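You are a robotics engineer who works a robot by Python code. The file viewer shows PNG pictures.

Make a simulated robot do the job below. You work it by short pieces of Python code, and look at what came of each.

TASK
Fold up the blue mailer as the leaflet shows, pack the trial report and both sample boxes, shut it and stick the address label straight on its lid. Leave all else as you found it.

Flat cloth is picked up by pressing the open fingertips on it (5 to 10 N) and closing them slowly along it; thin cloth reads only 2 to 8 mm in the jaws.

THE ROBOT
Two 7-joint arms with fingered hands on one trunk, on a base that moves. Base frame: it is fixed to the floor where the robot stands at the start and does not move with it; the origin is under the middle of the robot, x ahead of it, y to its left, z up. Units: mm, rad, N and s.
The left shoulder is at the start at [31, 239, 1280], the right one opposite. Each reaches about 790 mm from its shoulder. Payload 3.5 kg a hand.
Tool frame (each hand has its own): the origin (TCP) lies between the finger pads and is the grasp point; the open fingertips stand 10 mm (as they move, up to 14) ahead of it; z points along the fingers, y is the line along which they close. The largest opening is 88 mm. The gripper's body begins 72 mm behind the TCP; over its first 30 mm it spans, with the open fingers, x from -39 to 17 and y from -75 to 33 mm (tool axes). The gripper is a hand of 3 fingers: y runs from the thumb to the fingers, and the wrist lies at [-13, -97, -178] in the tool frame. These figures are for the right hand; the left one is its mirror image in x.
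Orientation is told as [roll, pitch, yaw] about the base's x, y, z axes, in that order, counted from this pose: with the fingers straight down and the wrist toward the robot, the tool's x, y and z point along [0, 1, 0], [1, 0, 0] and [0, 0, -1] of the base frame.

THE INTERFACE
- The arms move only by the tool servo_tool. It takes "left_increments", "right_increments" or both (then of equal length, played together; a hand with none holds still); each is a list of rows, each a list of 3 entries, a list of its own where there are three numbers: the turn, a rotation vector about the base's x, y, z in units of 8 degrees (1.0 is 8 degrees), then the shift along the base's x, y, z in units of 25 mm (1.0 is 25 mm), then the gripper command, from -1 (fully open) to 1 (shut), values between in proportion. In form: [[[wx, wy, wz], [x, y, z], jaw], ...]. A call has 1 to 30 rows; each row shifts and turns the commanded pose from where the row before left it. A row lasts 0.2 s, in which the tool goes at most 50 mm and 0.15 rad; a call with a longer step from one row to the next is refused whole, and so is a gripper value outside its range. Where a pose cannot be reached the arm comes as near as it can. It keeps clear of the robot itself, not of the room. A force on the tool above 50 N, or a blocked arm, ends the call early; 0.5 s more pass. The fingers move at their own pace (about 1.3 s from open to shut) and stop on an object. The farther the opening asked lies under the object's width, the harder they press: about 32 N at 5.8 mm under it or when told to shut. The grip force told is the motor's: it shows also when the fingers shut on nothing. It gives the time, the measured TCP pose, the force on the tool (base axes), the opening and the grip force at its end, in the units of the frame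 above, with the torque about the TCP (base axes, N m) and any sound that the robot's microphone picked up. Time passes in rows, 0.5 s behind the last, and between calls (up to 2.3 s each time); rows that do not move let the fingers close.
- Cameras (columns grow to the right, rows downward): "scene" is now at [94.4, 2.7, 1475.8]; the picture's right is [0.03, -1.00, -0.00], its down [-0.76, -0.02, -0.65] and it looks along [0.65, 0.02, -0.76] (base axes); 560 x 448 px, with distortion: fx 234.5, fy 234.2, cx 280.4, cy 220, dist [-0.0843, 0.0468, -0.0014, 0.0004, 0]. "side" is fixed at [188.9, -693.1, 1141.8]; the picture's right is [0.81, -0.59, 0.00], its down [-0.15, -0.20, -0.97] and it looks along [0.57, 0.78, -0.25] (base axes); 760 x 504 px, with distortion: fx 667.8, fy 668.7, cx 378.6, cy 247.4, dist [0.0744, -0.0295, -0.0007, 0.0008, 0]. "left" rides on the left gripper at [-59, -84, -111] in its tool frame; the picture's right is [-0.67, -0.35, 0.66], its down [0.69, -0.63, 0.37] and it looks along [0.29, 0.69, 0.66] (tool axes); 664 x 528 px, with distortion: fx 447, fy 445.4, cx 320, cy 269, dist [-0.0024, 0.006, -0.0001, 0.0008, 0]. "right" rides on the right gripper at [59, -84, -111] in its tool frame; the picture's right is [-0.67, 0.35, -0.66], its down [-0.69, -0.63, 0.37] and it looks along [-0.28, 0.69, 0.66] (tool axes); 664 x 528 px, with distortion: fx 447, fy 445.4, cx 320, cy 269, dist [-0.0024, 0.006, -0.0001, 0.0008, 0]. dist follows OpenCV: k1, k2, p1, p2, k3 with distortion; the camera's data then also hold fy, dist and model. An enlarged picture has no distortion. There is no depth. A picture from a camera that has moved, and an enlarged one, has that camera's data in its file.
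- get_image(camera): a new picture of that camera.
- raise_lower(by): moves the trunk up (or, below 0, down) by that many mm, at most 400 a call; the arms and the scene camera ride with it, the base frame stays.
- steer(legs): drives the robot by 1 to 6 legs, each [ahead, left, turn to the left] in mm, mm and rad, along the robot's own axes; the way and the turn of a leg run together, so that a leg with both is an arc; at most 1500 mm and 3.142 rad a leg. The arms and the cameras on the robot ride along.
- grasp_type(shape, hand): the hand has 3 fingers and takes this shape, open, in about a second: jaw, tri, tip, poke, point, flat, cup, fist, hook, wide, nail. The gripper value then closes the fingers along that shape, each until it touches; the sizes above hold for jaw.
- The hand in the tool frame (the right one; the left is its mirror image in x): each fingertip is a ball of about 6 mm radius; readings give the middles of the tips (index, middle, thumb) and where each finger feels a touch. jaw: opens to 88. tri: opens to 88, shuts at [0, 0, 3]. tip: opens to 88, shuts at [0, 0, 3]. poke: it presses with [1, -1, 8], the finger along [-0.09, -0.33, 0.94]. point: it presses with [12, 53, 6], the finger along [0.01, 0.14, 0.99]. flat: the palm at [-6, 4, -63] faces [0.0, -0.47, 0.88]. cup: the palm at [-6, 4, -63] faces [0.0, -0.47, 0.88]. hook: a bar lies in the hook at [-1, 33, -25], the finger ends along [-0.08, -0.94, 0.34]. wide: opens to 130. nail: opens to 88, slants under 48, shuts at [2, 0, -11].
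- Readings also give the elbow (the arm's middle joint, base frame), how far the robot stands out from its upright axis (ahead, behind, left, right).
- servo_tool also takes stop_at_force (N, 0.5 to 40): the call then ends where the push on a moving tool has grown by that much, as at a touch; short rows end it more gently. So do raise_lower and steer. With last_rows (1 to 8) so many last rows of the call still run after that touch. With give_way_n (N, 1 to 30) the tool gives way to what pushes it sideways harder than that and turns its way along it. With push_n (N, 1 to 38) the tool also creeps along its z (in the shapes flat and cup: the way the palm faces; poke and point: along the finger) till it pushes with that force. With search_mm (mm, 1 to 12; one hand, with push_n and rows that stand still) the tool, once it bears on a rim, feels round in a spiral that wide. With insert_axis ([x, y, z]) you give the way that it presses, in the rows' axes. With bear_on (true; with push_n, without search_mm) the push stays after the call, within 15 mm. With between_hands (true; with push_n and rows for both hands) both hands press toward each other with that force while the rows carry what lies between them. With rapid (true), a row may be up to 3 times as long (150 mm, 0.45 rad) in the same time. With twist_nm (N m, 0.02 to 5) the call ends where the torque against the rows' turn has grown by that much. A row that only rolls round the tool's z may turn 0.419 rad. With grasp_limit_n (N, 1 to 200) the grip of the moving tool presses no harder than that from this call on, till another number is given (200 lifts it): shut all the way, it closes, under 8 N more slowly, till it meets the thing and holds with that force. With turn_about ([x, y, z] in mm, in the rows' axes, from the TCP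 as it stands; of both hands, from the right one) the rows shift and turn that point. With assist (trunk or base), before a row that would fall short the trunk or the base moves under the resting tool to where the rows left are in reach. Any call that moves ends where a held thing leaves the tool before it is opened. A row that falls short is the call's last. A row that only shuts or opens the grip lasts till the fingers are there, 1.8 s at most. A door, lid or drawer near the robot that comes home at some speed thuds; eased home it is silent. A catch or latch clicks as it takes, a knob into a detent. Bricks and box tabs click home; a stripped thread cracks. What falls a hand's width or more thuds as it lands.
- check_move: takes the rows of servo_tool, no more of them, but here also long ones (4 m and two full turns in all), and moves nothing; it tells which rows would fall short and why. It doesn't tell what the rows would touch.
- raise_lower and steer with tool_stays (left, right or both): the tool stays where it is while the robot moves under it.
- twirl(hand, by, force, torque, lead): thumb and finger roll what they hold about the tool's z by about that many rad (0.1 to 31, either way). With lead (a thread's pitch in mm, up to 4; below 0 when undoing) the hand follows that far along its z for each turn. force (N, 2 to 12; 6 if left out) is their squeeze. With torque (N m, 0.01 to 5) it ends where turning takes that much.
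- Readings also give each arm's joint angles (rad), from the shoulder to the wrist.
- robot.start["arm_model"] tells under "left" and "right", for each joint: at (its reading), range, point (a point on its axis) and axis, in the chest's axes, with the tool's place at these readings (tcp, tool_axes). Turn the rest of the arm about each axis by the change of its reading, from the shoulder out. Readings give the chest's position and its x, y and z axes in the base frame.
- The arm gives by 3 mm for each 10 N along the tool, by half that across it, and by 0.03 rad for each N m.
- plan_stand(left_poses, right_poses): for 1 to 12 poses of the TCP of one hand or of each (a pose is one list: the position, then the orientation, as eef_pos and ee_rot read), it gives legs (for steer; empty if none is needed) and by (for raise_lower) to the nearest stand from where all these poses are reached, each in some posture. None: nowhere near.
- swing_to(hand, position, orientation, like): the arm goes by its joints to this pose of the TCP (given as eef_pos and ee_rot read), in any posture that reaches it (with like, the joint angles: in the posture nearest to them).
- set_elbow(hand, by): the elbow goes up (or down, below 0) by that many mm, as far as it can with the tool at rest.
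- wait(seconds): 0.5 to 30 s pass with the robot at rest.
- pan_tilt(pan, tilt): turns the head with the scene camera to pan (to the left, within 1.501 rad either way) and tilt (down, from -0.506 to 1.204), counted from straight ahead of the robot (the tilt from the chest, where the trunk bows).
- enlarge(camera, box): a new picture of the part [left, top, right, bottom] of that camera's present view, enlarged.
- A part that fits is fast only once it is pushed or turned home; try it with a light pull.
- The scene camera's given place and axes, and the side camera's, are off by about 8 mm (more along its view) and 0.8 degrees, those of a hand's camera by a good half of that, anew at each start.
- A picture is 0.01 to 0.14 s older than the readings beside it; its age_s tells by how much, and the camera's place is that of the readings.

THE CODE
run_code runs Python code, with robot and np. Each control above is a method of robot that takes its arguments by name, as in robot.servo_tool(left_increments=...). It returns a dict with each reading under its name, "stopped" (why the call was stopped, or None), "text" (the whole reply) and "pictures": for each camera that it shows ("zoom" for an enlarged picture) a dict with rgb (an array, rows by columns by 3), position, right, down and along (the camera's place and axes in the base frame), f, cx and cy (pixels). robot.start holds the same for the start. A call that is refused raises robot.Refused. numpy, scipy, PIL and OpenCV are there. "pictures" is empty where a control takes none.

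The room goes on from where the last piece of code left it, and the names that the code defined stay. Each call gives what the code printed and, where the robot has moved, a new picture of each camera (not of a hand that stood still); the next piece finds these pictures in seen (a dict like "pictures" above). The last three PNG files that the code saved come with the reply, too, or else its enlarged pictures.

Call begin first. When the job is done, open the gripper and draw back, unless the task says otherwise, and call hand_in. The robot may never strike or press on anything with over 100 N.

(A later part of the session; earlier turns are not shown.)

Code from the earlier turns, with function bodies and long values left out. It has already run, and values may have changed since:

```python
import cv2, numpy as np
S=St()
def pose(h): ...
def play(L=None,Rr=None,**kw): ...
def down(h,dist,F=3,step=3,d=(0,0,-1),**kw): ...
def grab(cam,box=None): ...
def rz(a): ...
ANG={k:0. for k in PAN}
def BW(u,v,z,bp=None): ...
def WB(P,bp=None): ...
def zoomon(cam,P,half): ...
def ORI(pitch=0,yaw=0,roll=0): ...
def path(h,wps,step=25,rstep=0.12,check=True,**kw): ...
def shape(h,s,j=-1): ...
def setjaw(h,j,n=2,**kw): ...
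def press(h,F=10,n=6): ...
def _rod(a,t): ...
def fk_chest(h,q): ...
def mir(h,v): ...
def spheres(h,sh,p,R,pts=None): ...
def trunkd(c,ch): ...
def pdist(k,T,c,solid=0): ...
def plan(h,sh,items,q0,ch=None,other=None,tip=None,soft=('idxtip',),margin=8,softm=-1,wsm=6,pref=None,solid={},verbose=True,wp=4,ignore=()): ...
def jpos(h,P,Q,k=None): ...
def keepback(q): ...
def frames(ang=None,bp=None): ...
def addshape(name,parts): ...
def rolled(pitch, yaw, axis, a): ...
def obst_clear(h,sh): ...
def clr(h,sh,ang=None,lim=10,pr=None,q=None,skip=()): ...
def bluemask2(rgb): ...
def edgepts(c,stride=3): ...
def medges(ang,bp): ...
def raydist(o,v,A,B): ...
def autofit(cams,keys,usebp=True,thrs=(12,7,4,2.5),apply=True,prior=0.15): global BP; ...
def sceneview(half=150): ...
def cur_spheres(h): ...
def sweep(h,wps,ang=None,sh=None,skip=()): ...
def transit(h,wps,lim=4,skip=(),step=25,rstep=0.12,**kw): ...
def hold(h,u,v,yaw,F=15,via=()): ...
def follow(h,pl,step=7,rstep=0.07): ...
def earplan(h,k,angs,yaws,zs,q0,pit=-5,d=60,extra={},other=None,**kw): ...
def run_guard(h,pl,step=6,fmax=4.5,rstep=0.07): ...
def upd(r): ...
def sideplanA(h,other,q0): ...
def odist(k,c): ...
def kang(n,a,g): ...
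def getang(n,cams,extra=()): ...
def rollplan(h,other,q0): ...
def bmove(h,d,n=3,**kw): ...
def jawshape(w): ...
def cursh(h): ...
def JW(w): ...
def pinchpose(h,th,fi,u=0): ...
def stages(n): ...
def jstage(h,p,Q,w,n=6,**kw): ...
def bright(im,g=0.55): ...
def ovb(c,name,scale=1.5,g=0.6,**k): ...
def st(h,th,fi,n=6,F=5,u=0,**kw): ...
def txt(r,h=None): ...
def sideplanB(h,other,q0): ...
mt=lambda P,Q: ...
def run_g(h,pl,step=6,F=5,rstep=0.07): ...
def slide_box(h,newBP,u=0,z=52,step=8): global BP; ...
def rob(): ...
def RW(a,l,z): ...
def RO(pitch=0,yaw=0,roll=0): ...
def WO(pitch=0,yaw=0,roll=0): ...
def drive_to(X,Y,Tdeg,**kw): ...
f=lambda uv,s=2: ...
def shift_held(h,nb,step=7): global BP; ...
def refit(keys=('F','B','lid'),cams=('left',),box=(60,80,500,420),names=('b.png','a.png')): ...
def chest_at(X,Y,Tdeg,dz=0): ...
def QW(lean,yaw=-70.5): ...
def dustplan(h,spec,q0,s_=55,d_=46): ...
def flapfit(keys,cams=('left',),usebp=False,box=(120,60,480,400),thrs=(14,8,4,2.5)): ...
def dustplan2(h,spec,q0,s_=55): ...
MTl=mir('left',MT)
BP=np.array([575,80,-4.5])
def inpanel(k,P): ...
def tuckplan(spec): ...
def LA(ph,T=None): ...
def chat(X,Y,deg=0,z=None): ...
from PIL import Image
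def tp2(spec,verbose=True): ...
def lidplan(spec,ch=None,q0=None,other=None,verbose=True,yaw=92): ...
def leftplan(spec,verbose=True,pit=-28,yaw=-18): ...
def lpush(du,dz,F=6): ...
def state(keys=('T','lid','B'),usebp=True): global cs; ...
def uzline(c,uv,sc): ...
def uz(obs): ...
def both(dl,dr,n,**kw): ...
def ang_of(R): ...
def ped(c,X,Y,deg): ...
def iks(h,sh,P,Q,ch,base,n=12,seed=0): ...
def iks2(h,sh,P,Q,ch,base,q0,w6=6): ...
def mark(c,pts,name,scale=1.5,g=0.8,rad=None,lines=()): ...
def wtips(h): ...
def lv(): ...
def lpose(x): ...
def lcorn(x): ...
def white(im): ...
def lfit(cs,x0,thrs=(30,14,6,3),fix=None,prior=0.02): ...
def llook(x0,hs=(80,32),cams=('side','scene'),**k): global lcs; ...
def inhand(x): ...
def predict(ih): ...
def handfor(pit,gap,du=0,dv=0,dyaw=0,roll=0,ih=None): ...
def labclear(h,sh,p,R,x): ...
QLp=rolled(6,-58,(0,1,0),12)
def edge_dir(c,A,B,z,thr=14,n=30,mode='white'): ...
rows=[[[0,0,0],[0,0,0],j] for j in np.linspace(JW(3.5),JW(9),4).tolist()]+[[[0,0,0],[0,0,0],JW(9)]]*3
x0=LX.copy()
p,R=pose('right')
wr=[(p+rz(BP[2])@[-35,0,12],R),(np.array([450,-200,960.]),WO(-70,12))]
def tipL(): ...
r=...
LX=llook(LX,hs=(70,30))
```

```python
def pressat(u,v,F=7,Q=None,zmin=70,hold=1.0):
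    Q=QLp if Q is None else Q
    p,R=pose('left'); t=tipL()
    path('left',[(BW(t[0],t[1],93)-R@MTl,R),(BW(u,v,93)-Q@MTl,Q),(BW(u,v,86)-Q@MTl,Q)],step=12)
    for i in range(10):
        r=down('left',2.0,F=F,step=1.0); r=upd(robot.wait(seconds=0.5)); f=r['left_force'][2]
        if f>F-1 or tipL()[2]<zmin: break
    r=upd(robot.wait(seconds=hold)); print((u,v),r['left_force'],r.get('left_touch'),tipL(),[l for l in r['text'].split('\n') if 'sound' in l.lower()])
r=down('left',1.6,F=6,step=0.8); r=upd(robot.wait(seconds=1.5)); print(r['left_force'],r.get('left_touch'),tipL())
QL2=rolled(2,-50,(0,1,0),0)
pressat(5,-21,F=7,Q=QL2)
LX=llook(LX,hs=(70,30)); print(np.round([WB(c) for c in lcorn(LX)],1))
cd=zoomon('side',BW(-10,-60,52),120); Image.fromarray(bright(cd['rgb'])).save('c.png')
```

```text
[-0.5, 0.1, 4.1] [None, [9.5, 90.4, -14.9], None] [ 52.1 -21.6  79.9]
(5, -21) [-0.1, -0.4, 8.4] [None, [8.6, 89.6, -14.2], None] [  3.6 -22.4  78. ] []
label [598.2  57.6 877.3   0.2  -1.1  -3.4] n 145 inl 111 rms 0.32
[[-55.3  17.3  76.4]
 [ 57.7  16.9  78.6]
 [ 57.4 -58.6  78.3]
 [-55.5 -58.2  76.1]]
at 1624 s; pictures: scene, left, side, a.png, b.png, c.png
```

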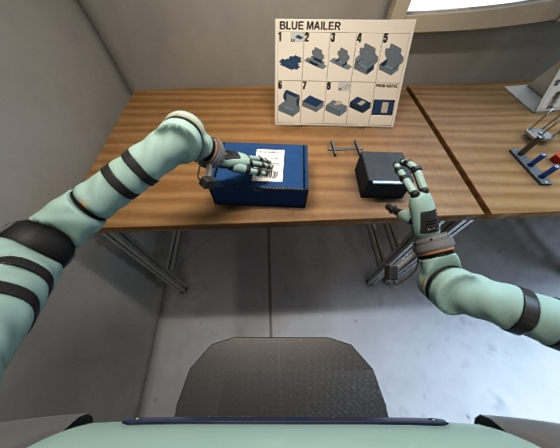

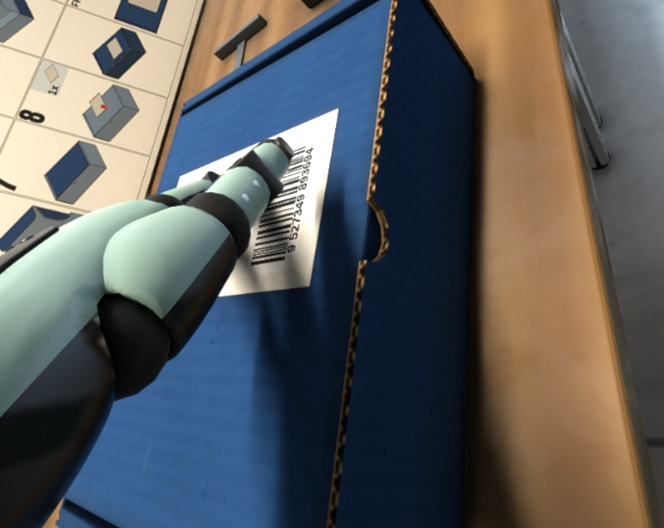

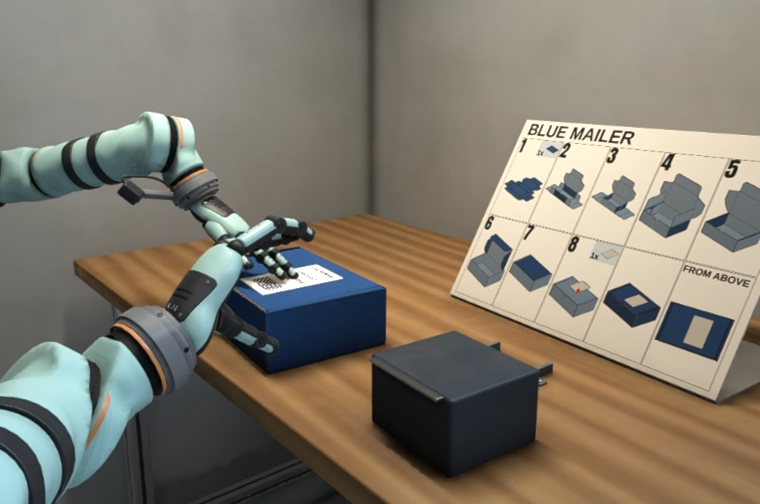

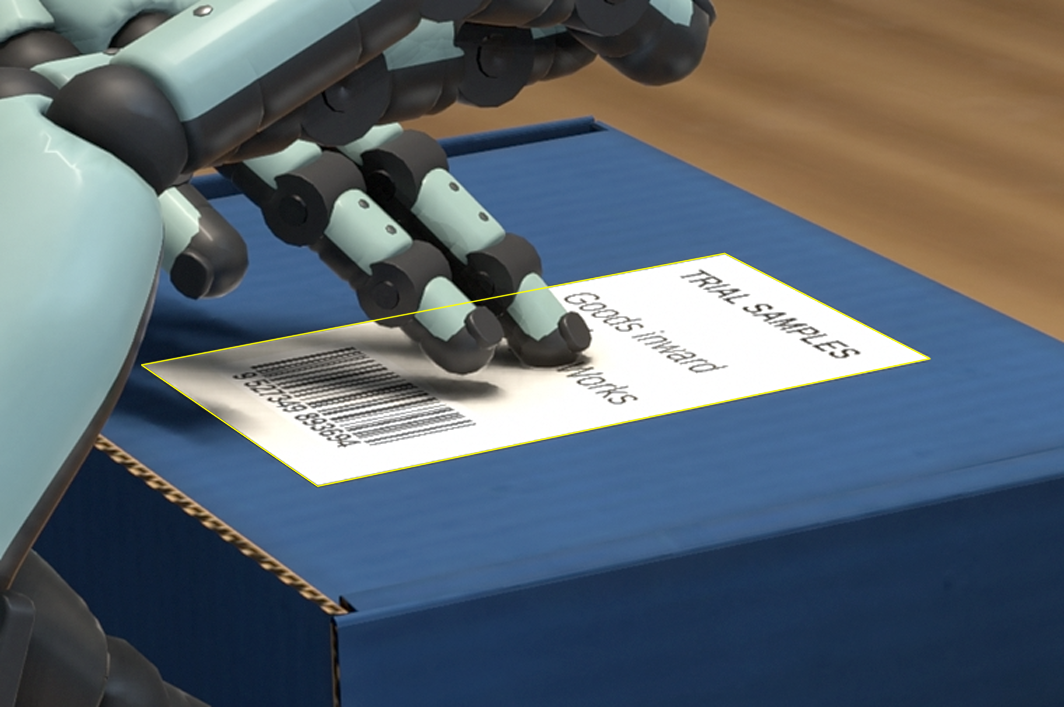

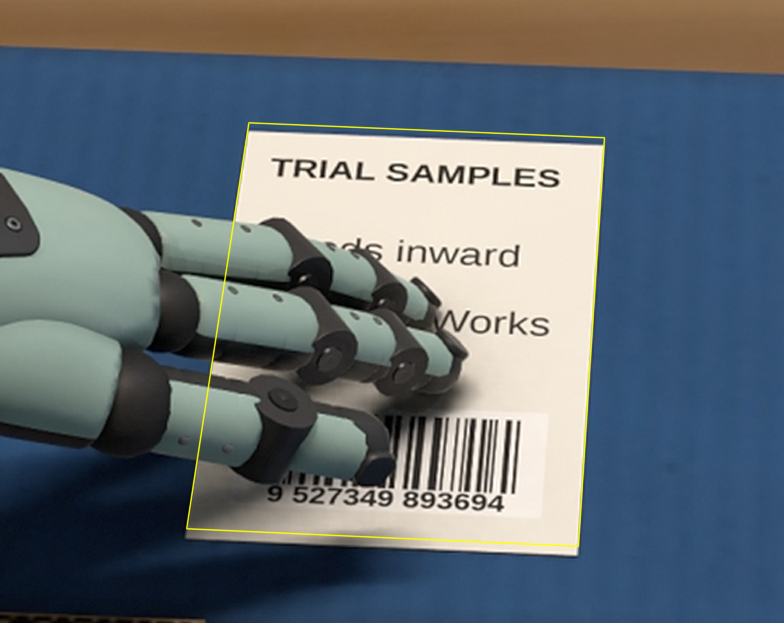

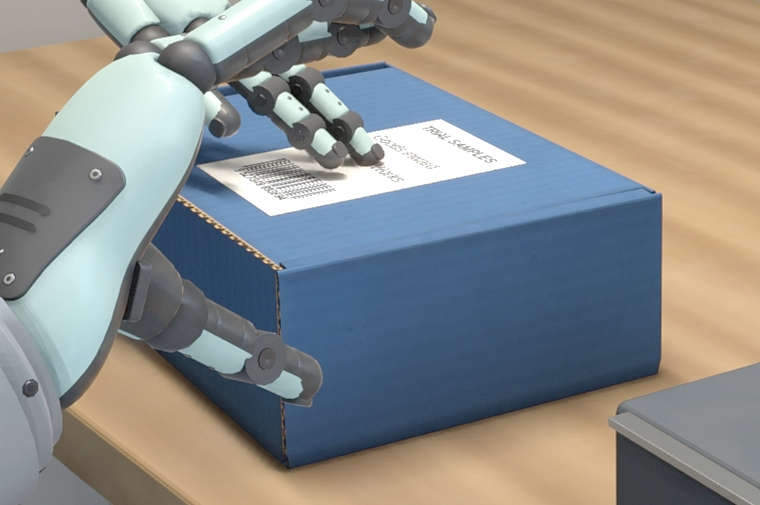

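```python
transit('right',[(np.array([400,-330,900.]),WO(-70,5))])
for u,v in [(44,-47),(44,5),(0,6),(-44,5),(-44,-21),(-44,-47),(0,-47),(22,-21),(-22,-21)]:
    pressat(u,v,F=8,Q=QL2,hold=0.8)
LX=llook(LX,hs=(70,30)); print(np.round([WB(c) for c in lcorn(LX)],1))
```

```text
min clearance [('dispenser', (78, 'thumbtip', 0, 0.08))]
(44, -47) [1.3, -0.7, 9.7] [None, [8.9, 90.2, -13.7], None] [ 44.5 -48.3  80. ] []
(44, 5) [-1.4, 1.1, 8.2] [None, [9.2, 90.5, -14.0], None] [44.1  6.5 79.9] []
(0, 6) [-0.7, 1.0, 9.9] [None, [9.0, 89.5, -14.1], None] [-0.6  5.8 78.4] []
(-44, 5) [-0.3, 0.3, 8.5] [None, [9.0, 90.3, -12.6], None] [-42.1   2.4  78.2] []
(-44, -21) [-1.9, 0.9, 9.3] [None, [9.1, 89.8, -14.5], None] [-45.  -19.3  77.9] []
(-44, -47) [0.6, 0.1, 8.3] [None, [9.2, 89.3, -13.1], None] [-42.8 -47.1  76.6] []
(0, -47) [-0.1, 1.0, 8.1] [None, [9.6, 89.8, -14.1], None] [ -0.9 -47.2  78.5] []
(22, -21) [1.8, -0.6, 9.2] [None, [9.1, 89.9, -14.3], None] [ 23.6 -21.   78.3] []
(-22, -21) [0.5, 1.1, 7.4] [None, [9.2, 91.2, -15.1], None] [-21.4 -20.3  76.8] []
label [595.7  57.8 876.5   0.2  -1.8  -3.5] n 134 inl 110 rms 0.31
[[-57.7  17.5  74.8]
 [ 55.2  17.   78.4]
 [ 54.9 -58.6  78.2]
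 [-58.  -58.1  74.6]]
at 1695 s; pictures: scene, right, left, side, a.png, b.png
```

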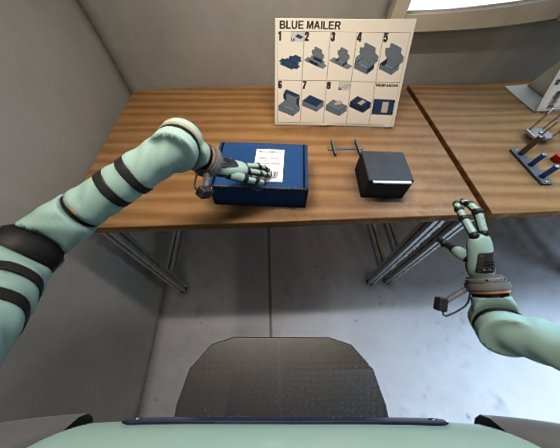

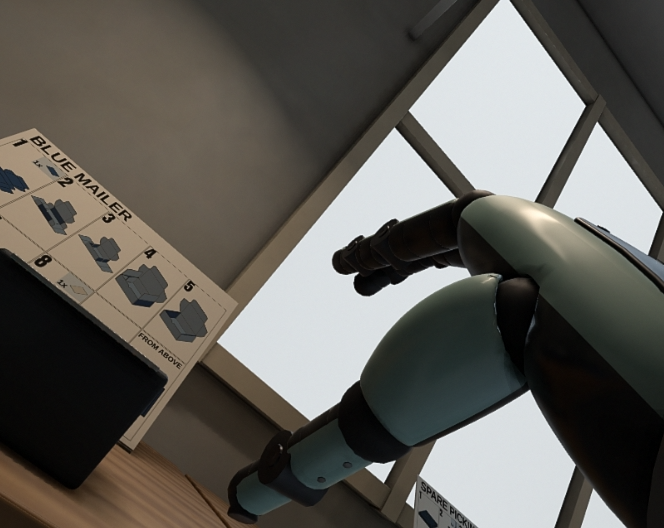

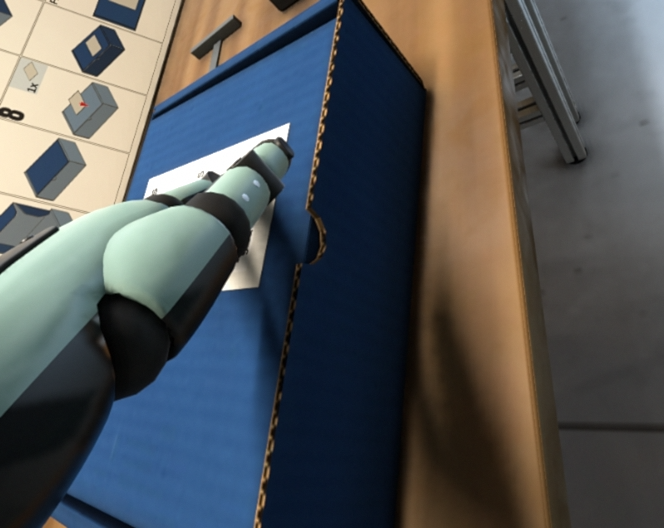

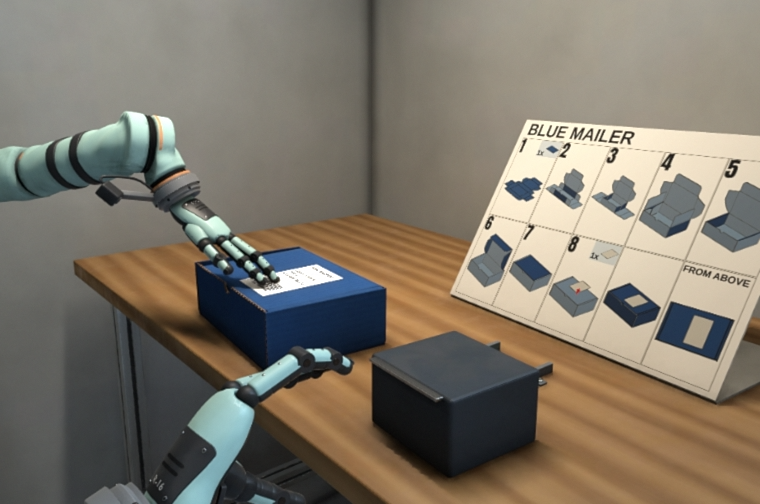

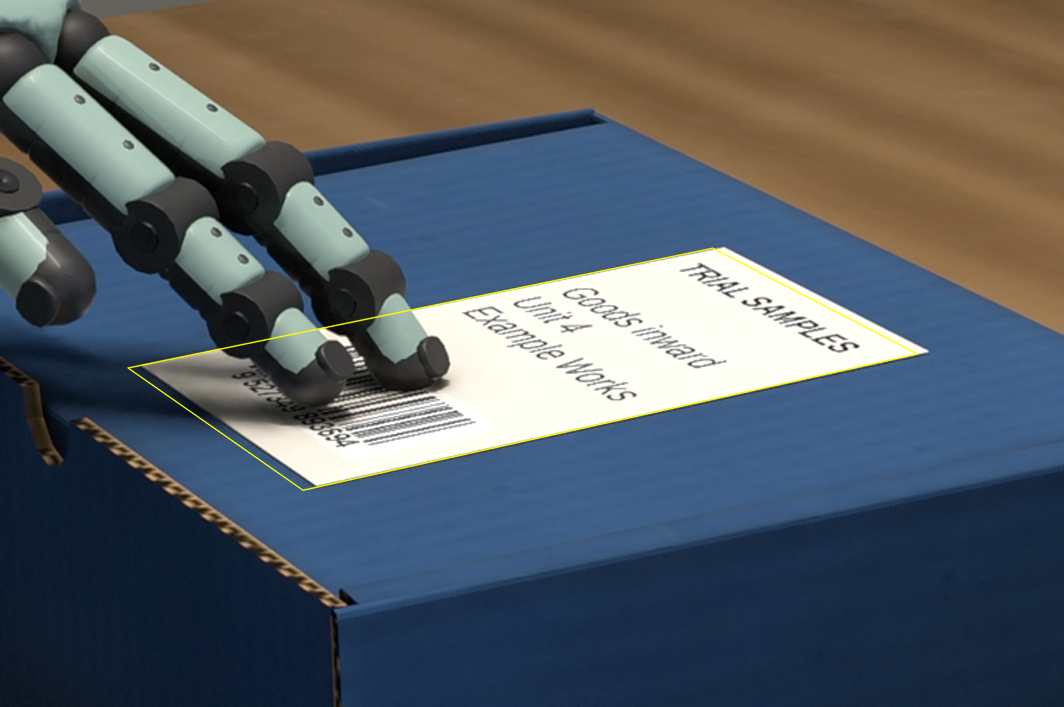

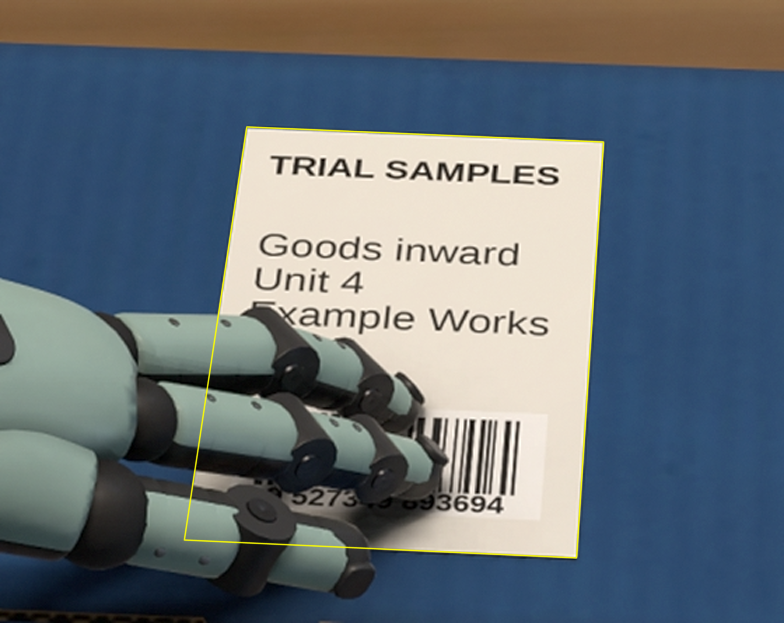

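```python
def labedges():
    c=zoomon('scene',BW(0,-10,77),56); C=lcorn(LX)
    o={'far':edge_dir(c,C[1],C[2],878.3),'right':edge_dir(c,C[2],C[3],876.7),'back':edge_dir(c,BW(82,100,78),BW(82,-100,78),878.3,mode='blue')}; print(o); return c
c0=labedges()
p,R=pose('left'); path('left',[(p+[0,0,14],R),(BW(-42,-40,88)-QL2@MTl,QL2)],step=8)
for i in range(10):
    r=down('left',1.2,F=3,step=0.6); r=upd(robot.wait(seconds=0.6))
    if r['left_force'][2]>2: break
print(r['left_force'],tipL())
for i in range(3):
    r=down('left',4,F=5,step=1.0,d=rz(BP[2])@np.array([0,1.,0])); print(r['left_force'],r.get('left_touch'),tipL())
p,R=pose('left'); path('left',[(p+[0,0,15],R),(p+[-30,120,90],ORI(-5,-40))],step=15)
c1=labedges(); Image.fromarray(c1['rgb']).resize((1120,896)).save('c.png')
LX=llook(LX,hs=(70,30)); print(np.round([WB(c) for c in lcorn(LX)],1)); print(S.last['left_elbow'])
```

```text
{'far': (-3.52, array([ 55.4, -22.1]), 30, 0.17), 'right': (-3.41, array([ -5.7, -58.2]), 30, 0.12), 'back': (-3.23, array([79.5, -1.3]), 30, 0.21)}
[-0.5, 0.4, 2.3] [-44.5 -40.1  77.5]
[-0.6, -1.4, 2.6] [None, [8.1, 89.7, -13.1], None] [-44.3 -37.1  77.5]
[0.0, -1.3, 3.7] [None, [9.4, 88.4, -11.8], None] [-44.4 -33.1  79. ]
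[-0.5, -2.2, 3.8] [None, [8.3, 88.6, -11.1], None] [-43.8 -29.9  78.9]
{'far': (-3.48, array([ 55.3, -34.1]), 30, 0.17), 'right': (-3.42, array([ -4.4, -58.4]), 30, 0.12), 'back': (-3.23, array([79.5, -3.7]), 30, 0.2)}
label [598.   57.8 876.6   0.2  -1.7  -3.5] n 192 inl 144 rms 0.3
[[-55.5  17.5  75.1]
 [ 57.5  17.1  78.4]
 [ 57.2 -58.5  78.1]
 [-55.8 -58.1  74.8]]
[205.6, 534.8, 1052.5]
at 1710 s; pictures: scene, left, side, c.png, a.png, b.png
```

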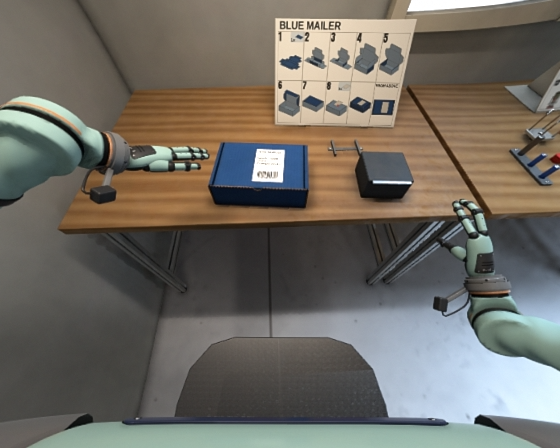

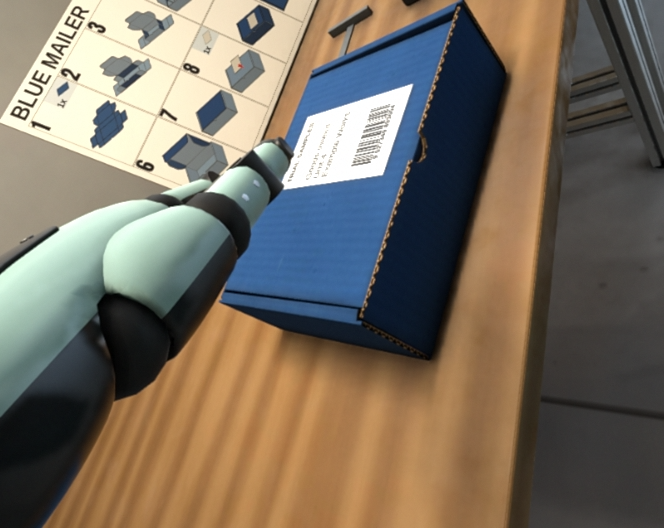

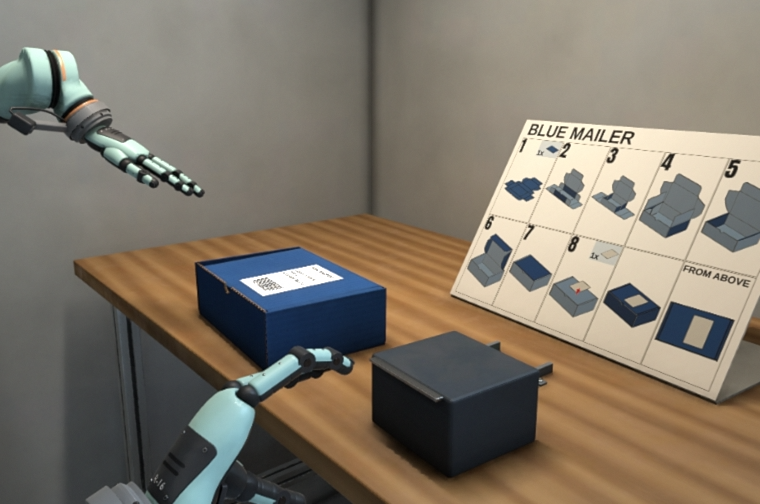

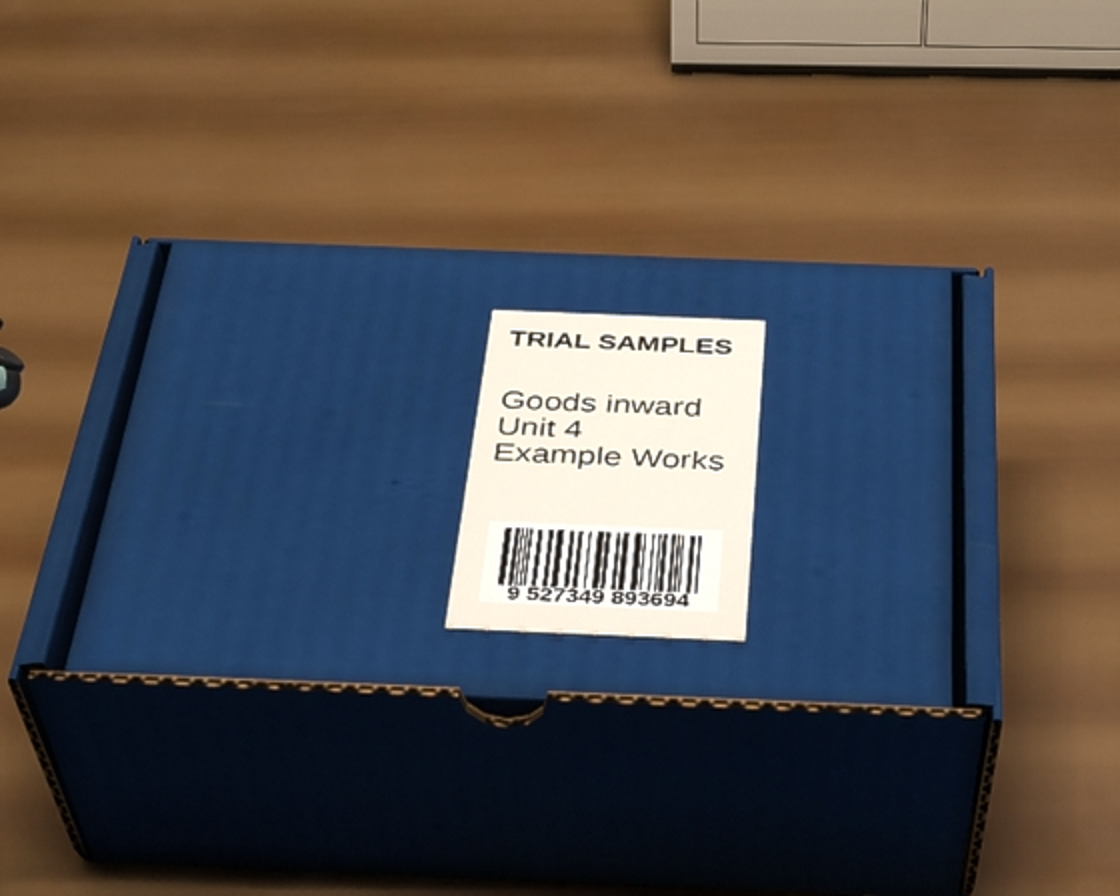

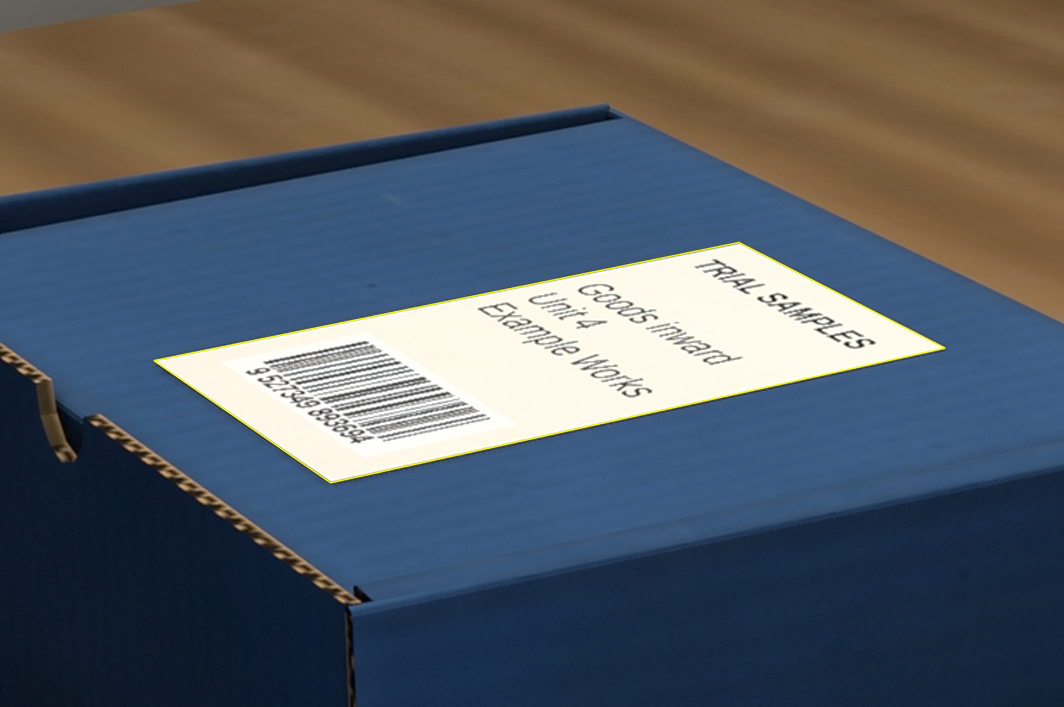

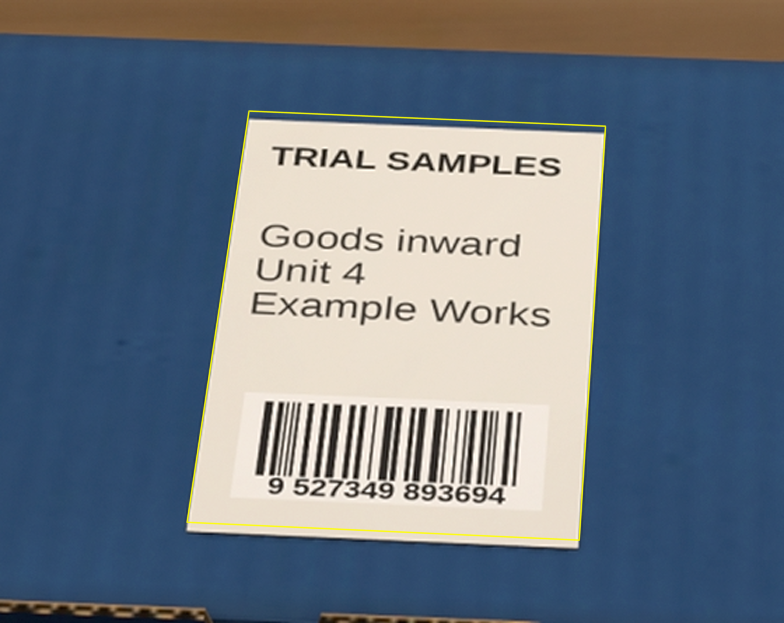

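```python
drive_to(0,0,0)
p,R=pose('left'); transit('left',[(p+[-15,10,45],ORI(-20,-20))]); shape('left','jaw'); print(S.last['left_elbow'],S.last['left_eef_pos'],obst_clear('left','jaw'))
r=upd(robot.wait(seconds=30)); print(r['text'])
cs=flapfit(['lid','B','F'],cams=('left',),usebp=True); print('lid off level',180-ANG['B']-ANG['lid'])
s0=robot.start['pictures']; now=grab('side')
Image.fromarray(np.vstack([s0['side']['rgb'],now['rgb']])).save('a.png')
Image.fromarray(np.hstack([s0['scene']['rgb'],grab('scene')['rgb']])).save('c.png')
cd=zoomon('side',BW(-10,-40,45),125); Image.fromarray(bright(cd['rgb'])).resize((1140,756)).save('b.png')
```

```text
robot [-7.9  4.8  0. ] None
min clearance [('wall', (75, 'upper', 0, 1.0))]
[142.6, 527.1, 1055.7] [439.0, 230.1, 1000.7] {'dispenser': (416, 'idxtip'), 'leaflet': (413, 'midtip'), 'table': (188, 'thumbtip'), 'wall': (73, 'upper'), 'riser': (442, 'idxtip')}
clock: 1744.3
left_eef_pos: [439.1, 230.1, 1000.7]
left_ee_rot: [-0.003, -0.353, -0.405]
left_force: [0.0, 0.7, -0.4]
left_mean force: [0.02, 0.0, -0.02]
left_moment: [0.0, 0.0, 0.0]
left_grip_width: 82.5
left_finger_force: 0.0
left_shape: jaw
left_fingertips: [[-5.6, 49.6, 2.0], [8.8, 50.5, 2.5], [-0.1, -49.8, 1.3]]
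left_joint angles: [0.412, 1.318, -0.082, 2.475, 1.258, -1.243, 1.075]
left_elbow: [142.6, 527.1, 1055.7]
right_eef_pos: [400.0, -351.3, 902.4]
right_ee_rot: [-0.011, -1.222, 0.112]
right_force: [1.0, -0.7, -0.2]
right_mean force: [0.02, 0.01, -0.01]
right_moment: [0.02, 0.02, 0.0]
right_grip_width: 82.4
right_finger_force: 0.0
right_shape: jaw
right_fingertips: [[4.6, 48.1, 2.4], [-10.3, 50.2, 4.3], [0.7, -49.5, 0.7]]
right_joint angles: [-0.108, 1.456, -0.716, 2.166, 1.169, 1.443, -1.042]
right_elbow: [52.5, -535.3, 1069.7]
trunk travel left (down, up): [-207.0, 248.0]
robot x, y, heading: [-7.9, 4.8, 0.002]
stands out: [502.0, 230.0, 595.0, 607.0]
chest position: [17.9, 4.2, 1127.2]
chest axes: [[0.9865, 0.001, -0.1637], [-0.001, 1.0, 0.0002], [0.1637, -0.0001, 0.9865]]
head pan, tilt: [0.002, 0.85]
stops so far: 2, the hardest at 51 N
autofit {'lid': (91.5, 0.4), 'B': (88.7, 0.3), 'F': (88.0, 0.3)} [598.93  78.41  -3.24] [(341, 504), (460, 670), (474, 593)] rms 0.59
lid off level -0.26388547163566045
at 1744 s; pictures: scene, right, left, side, a.png, c.png, b.png
```

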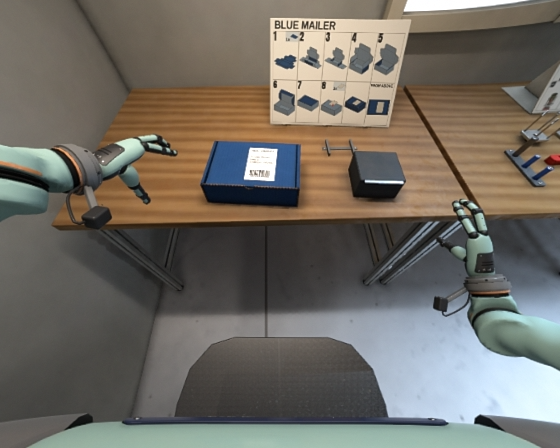

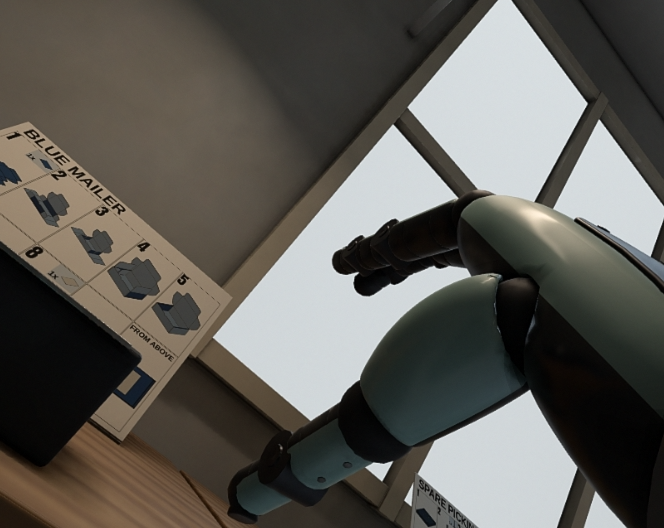

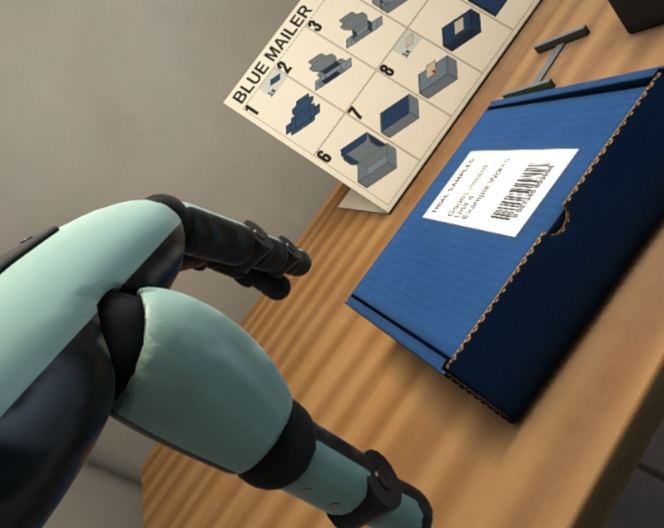

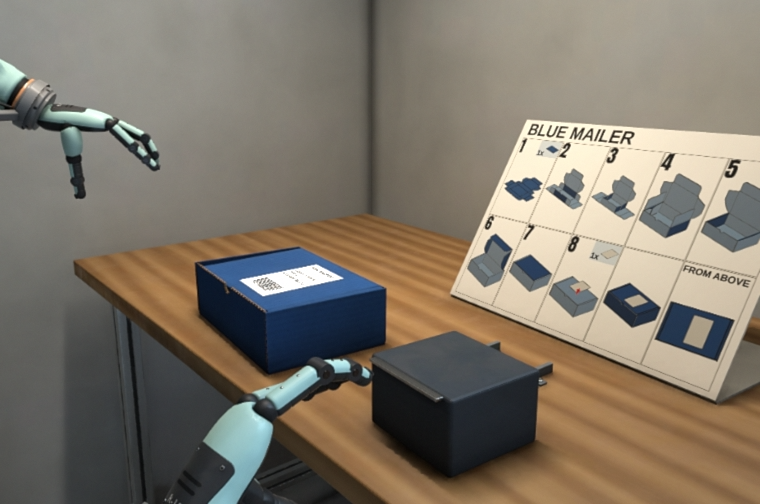

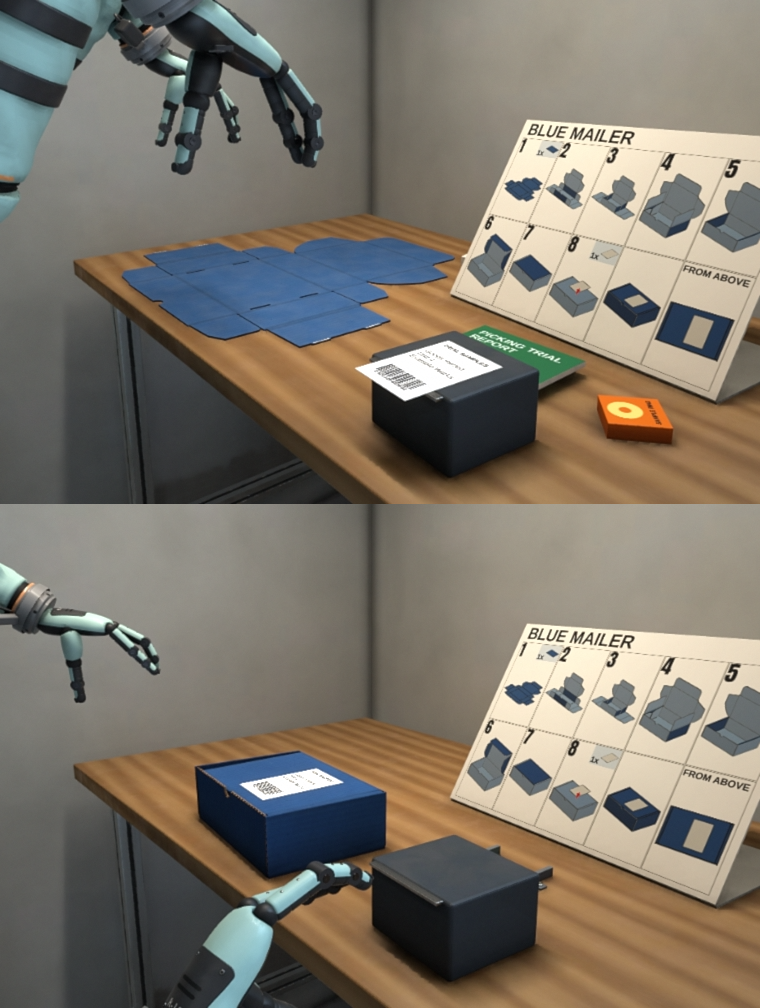

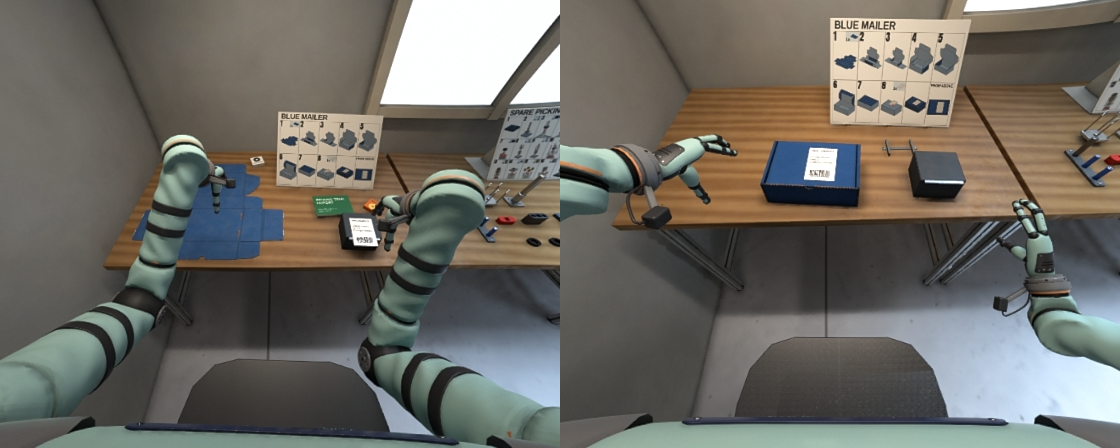

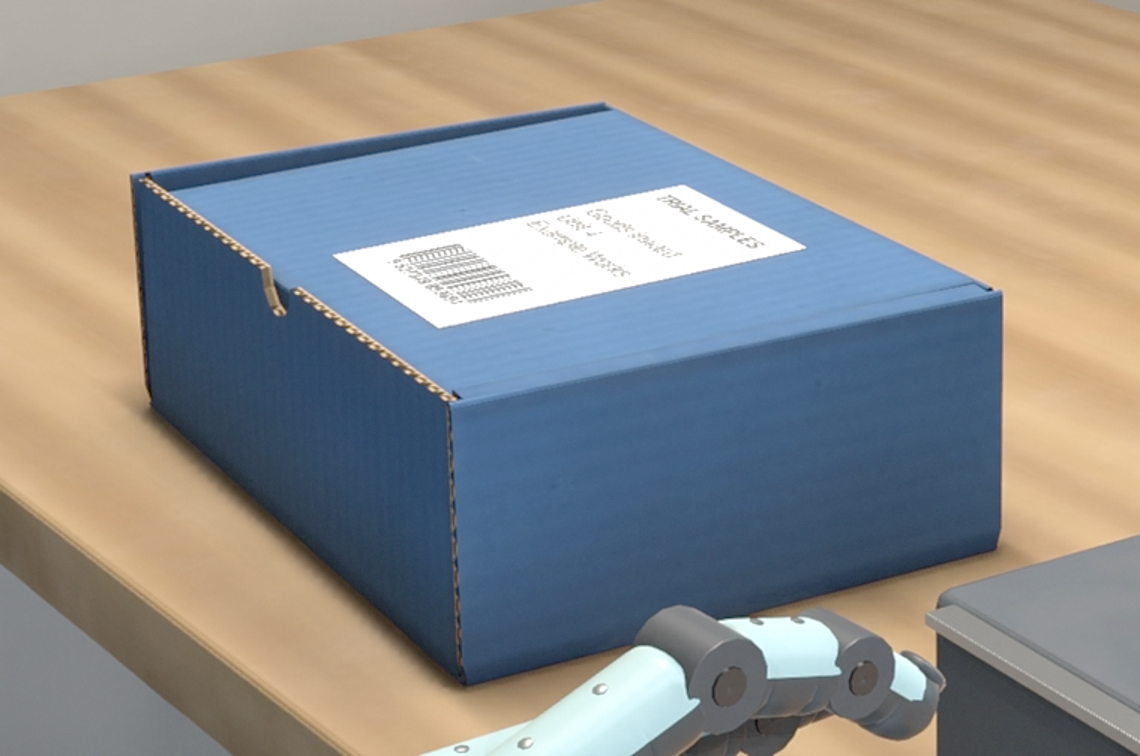

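Request:
hand_in()

```text
Handed in.
```

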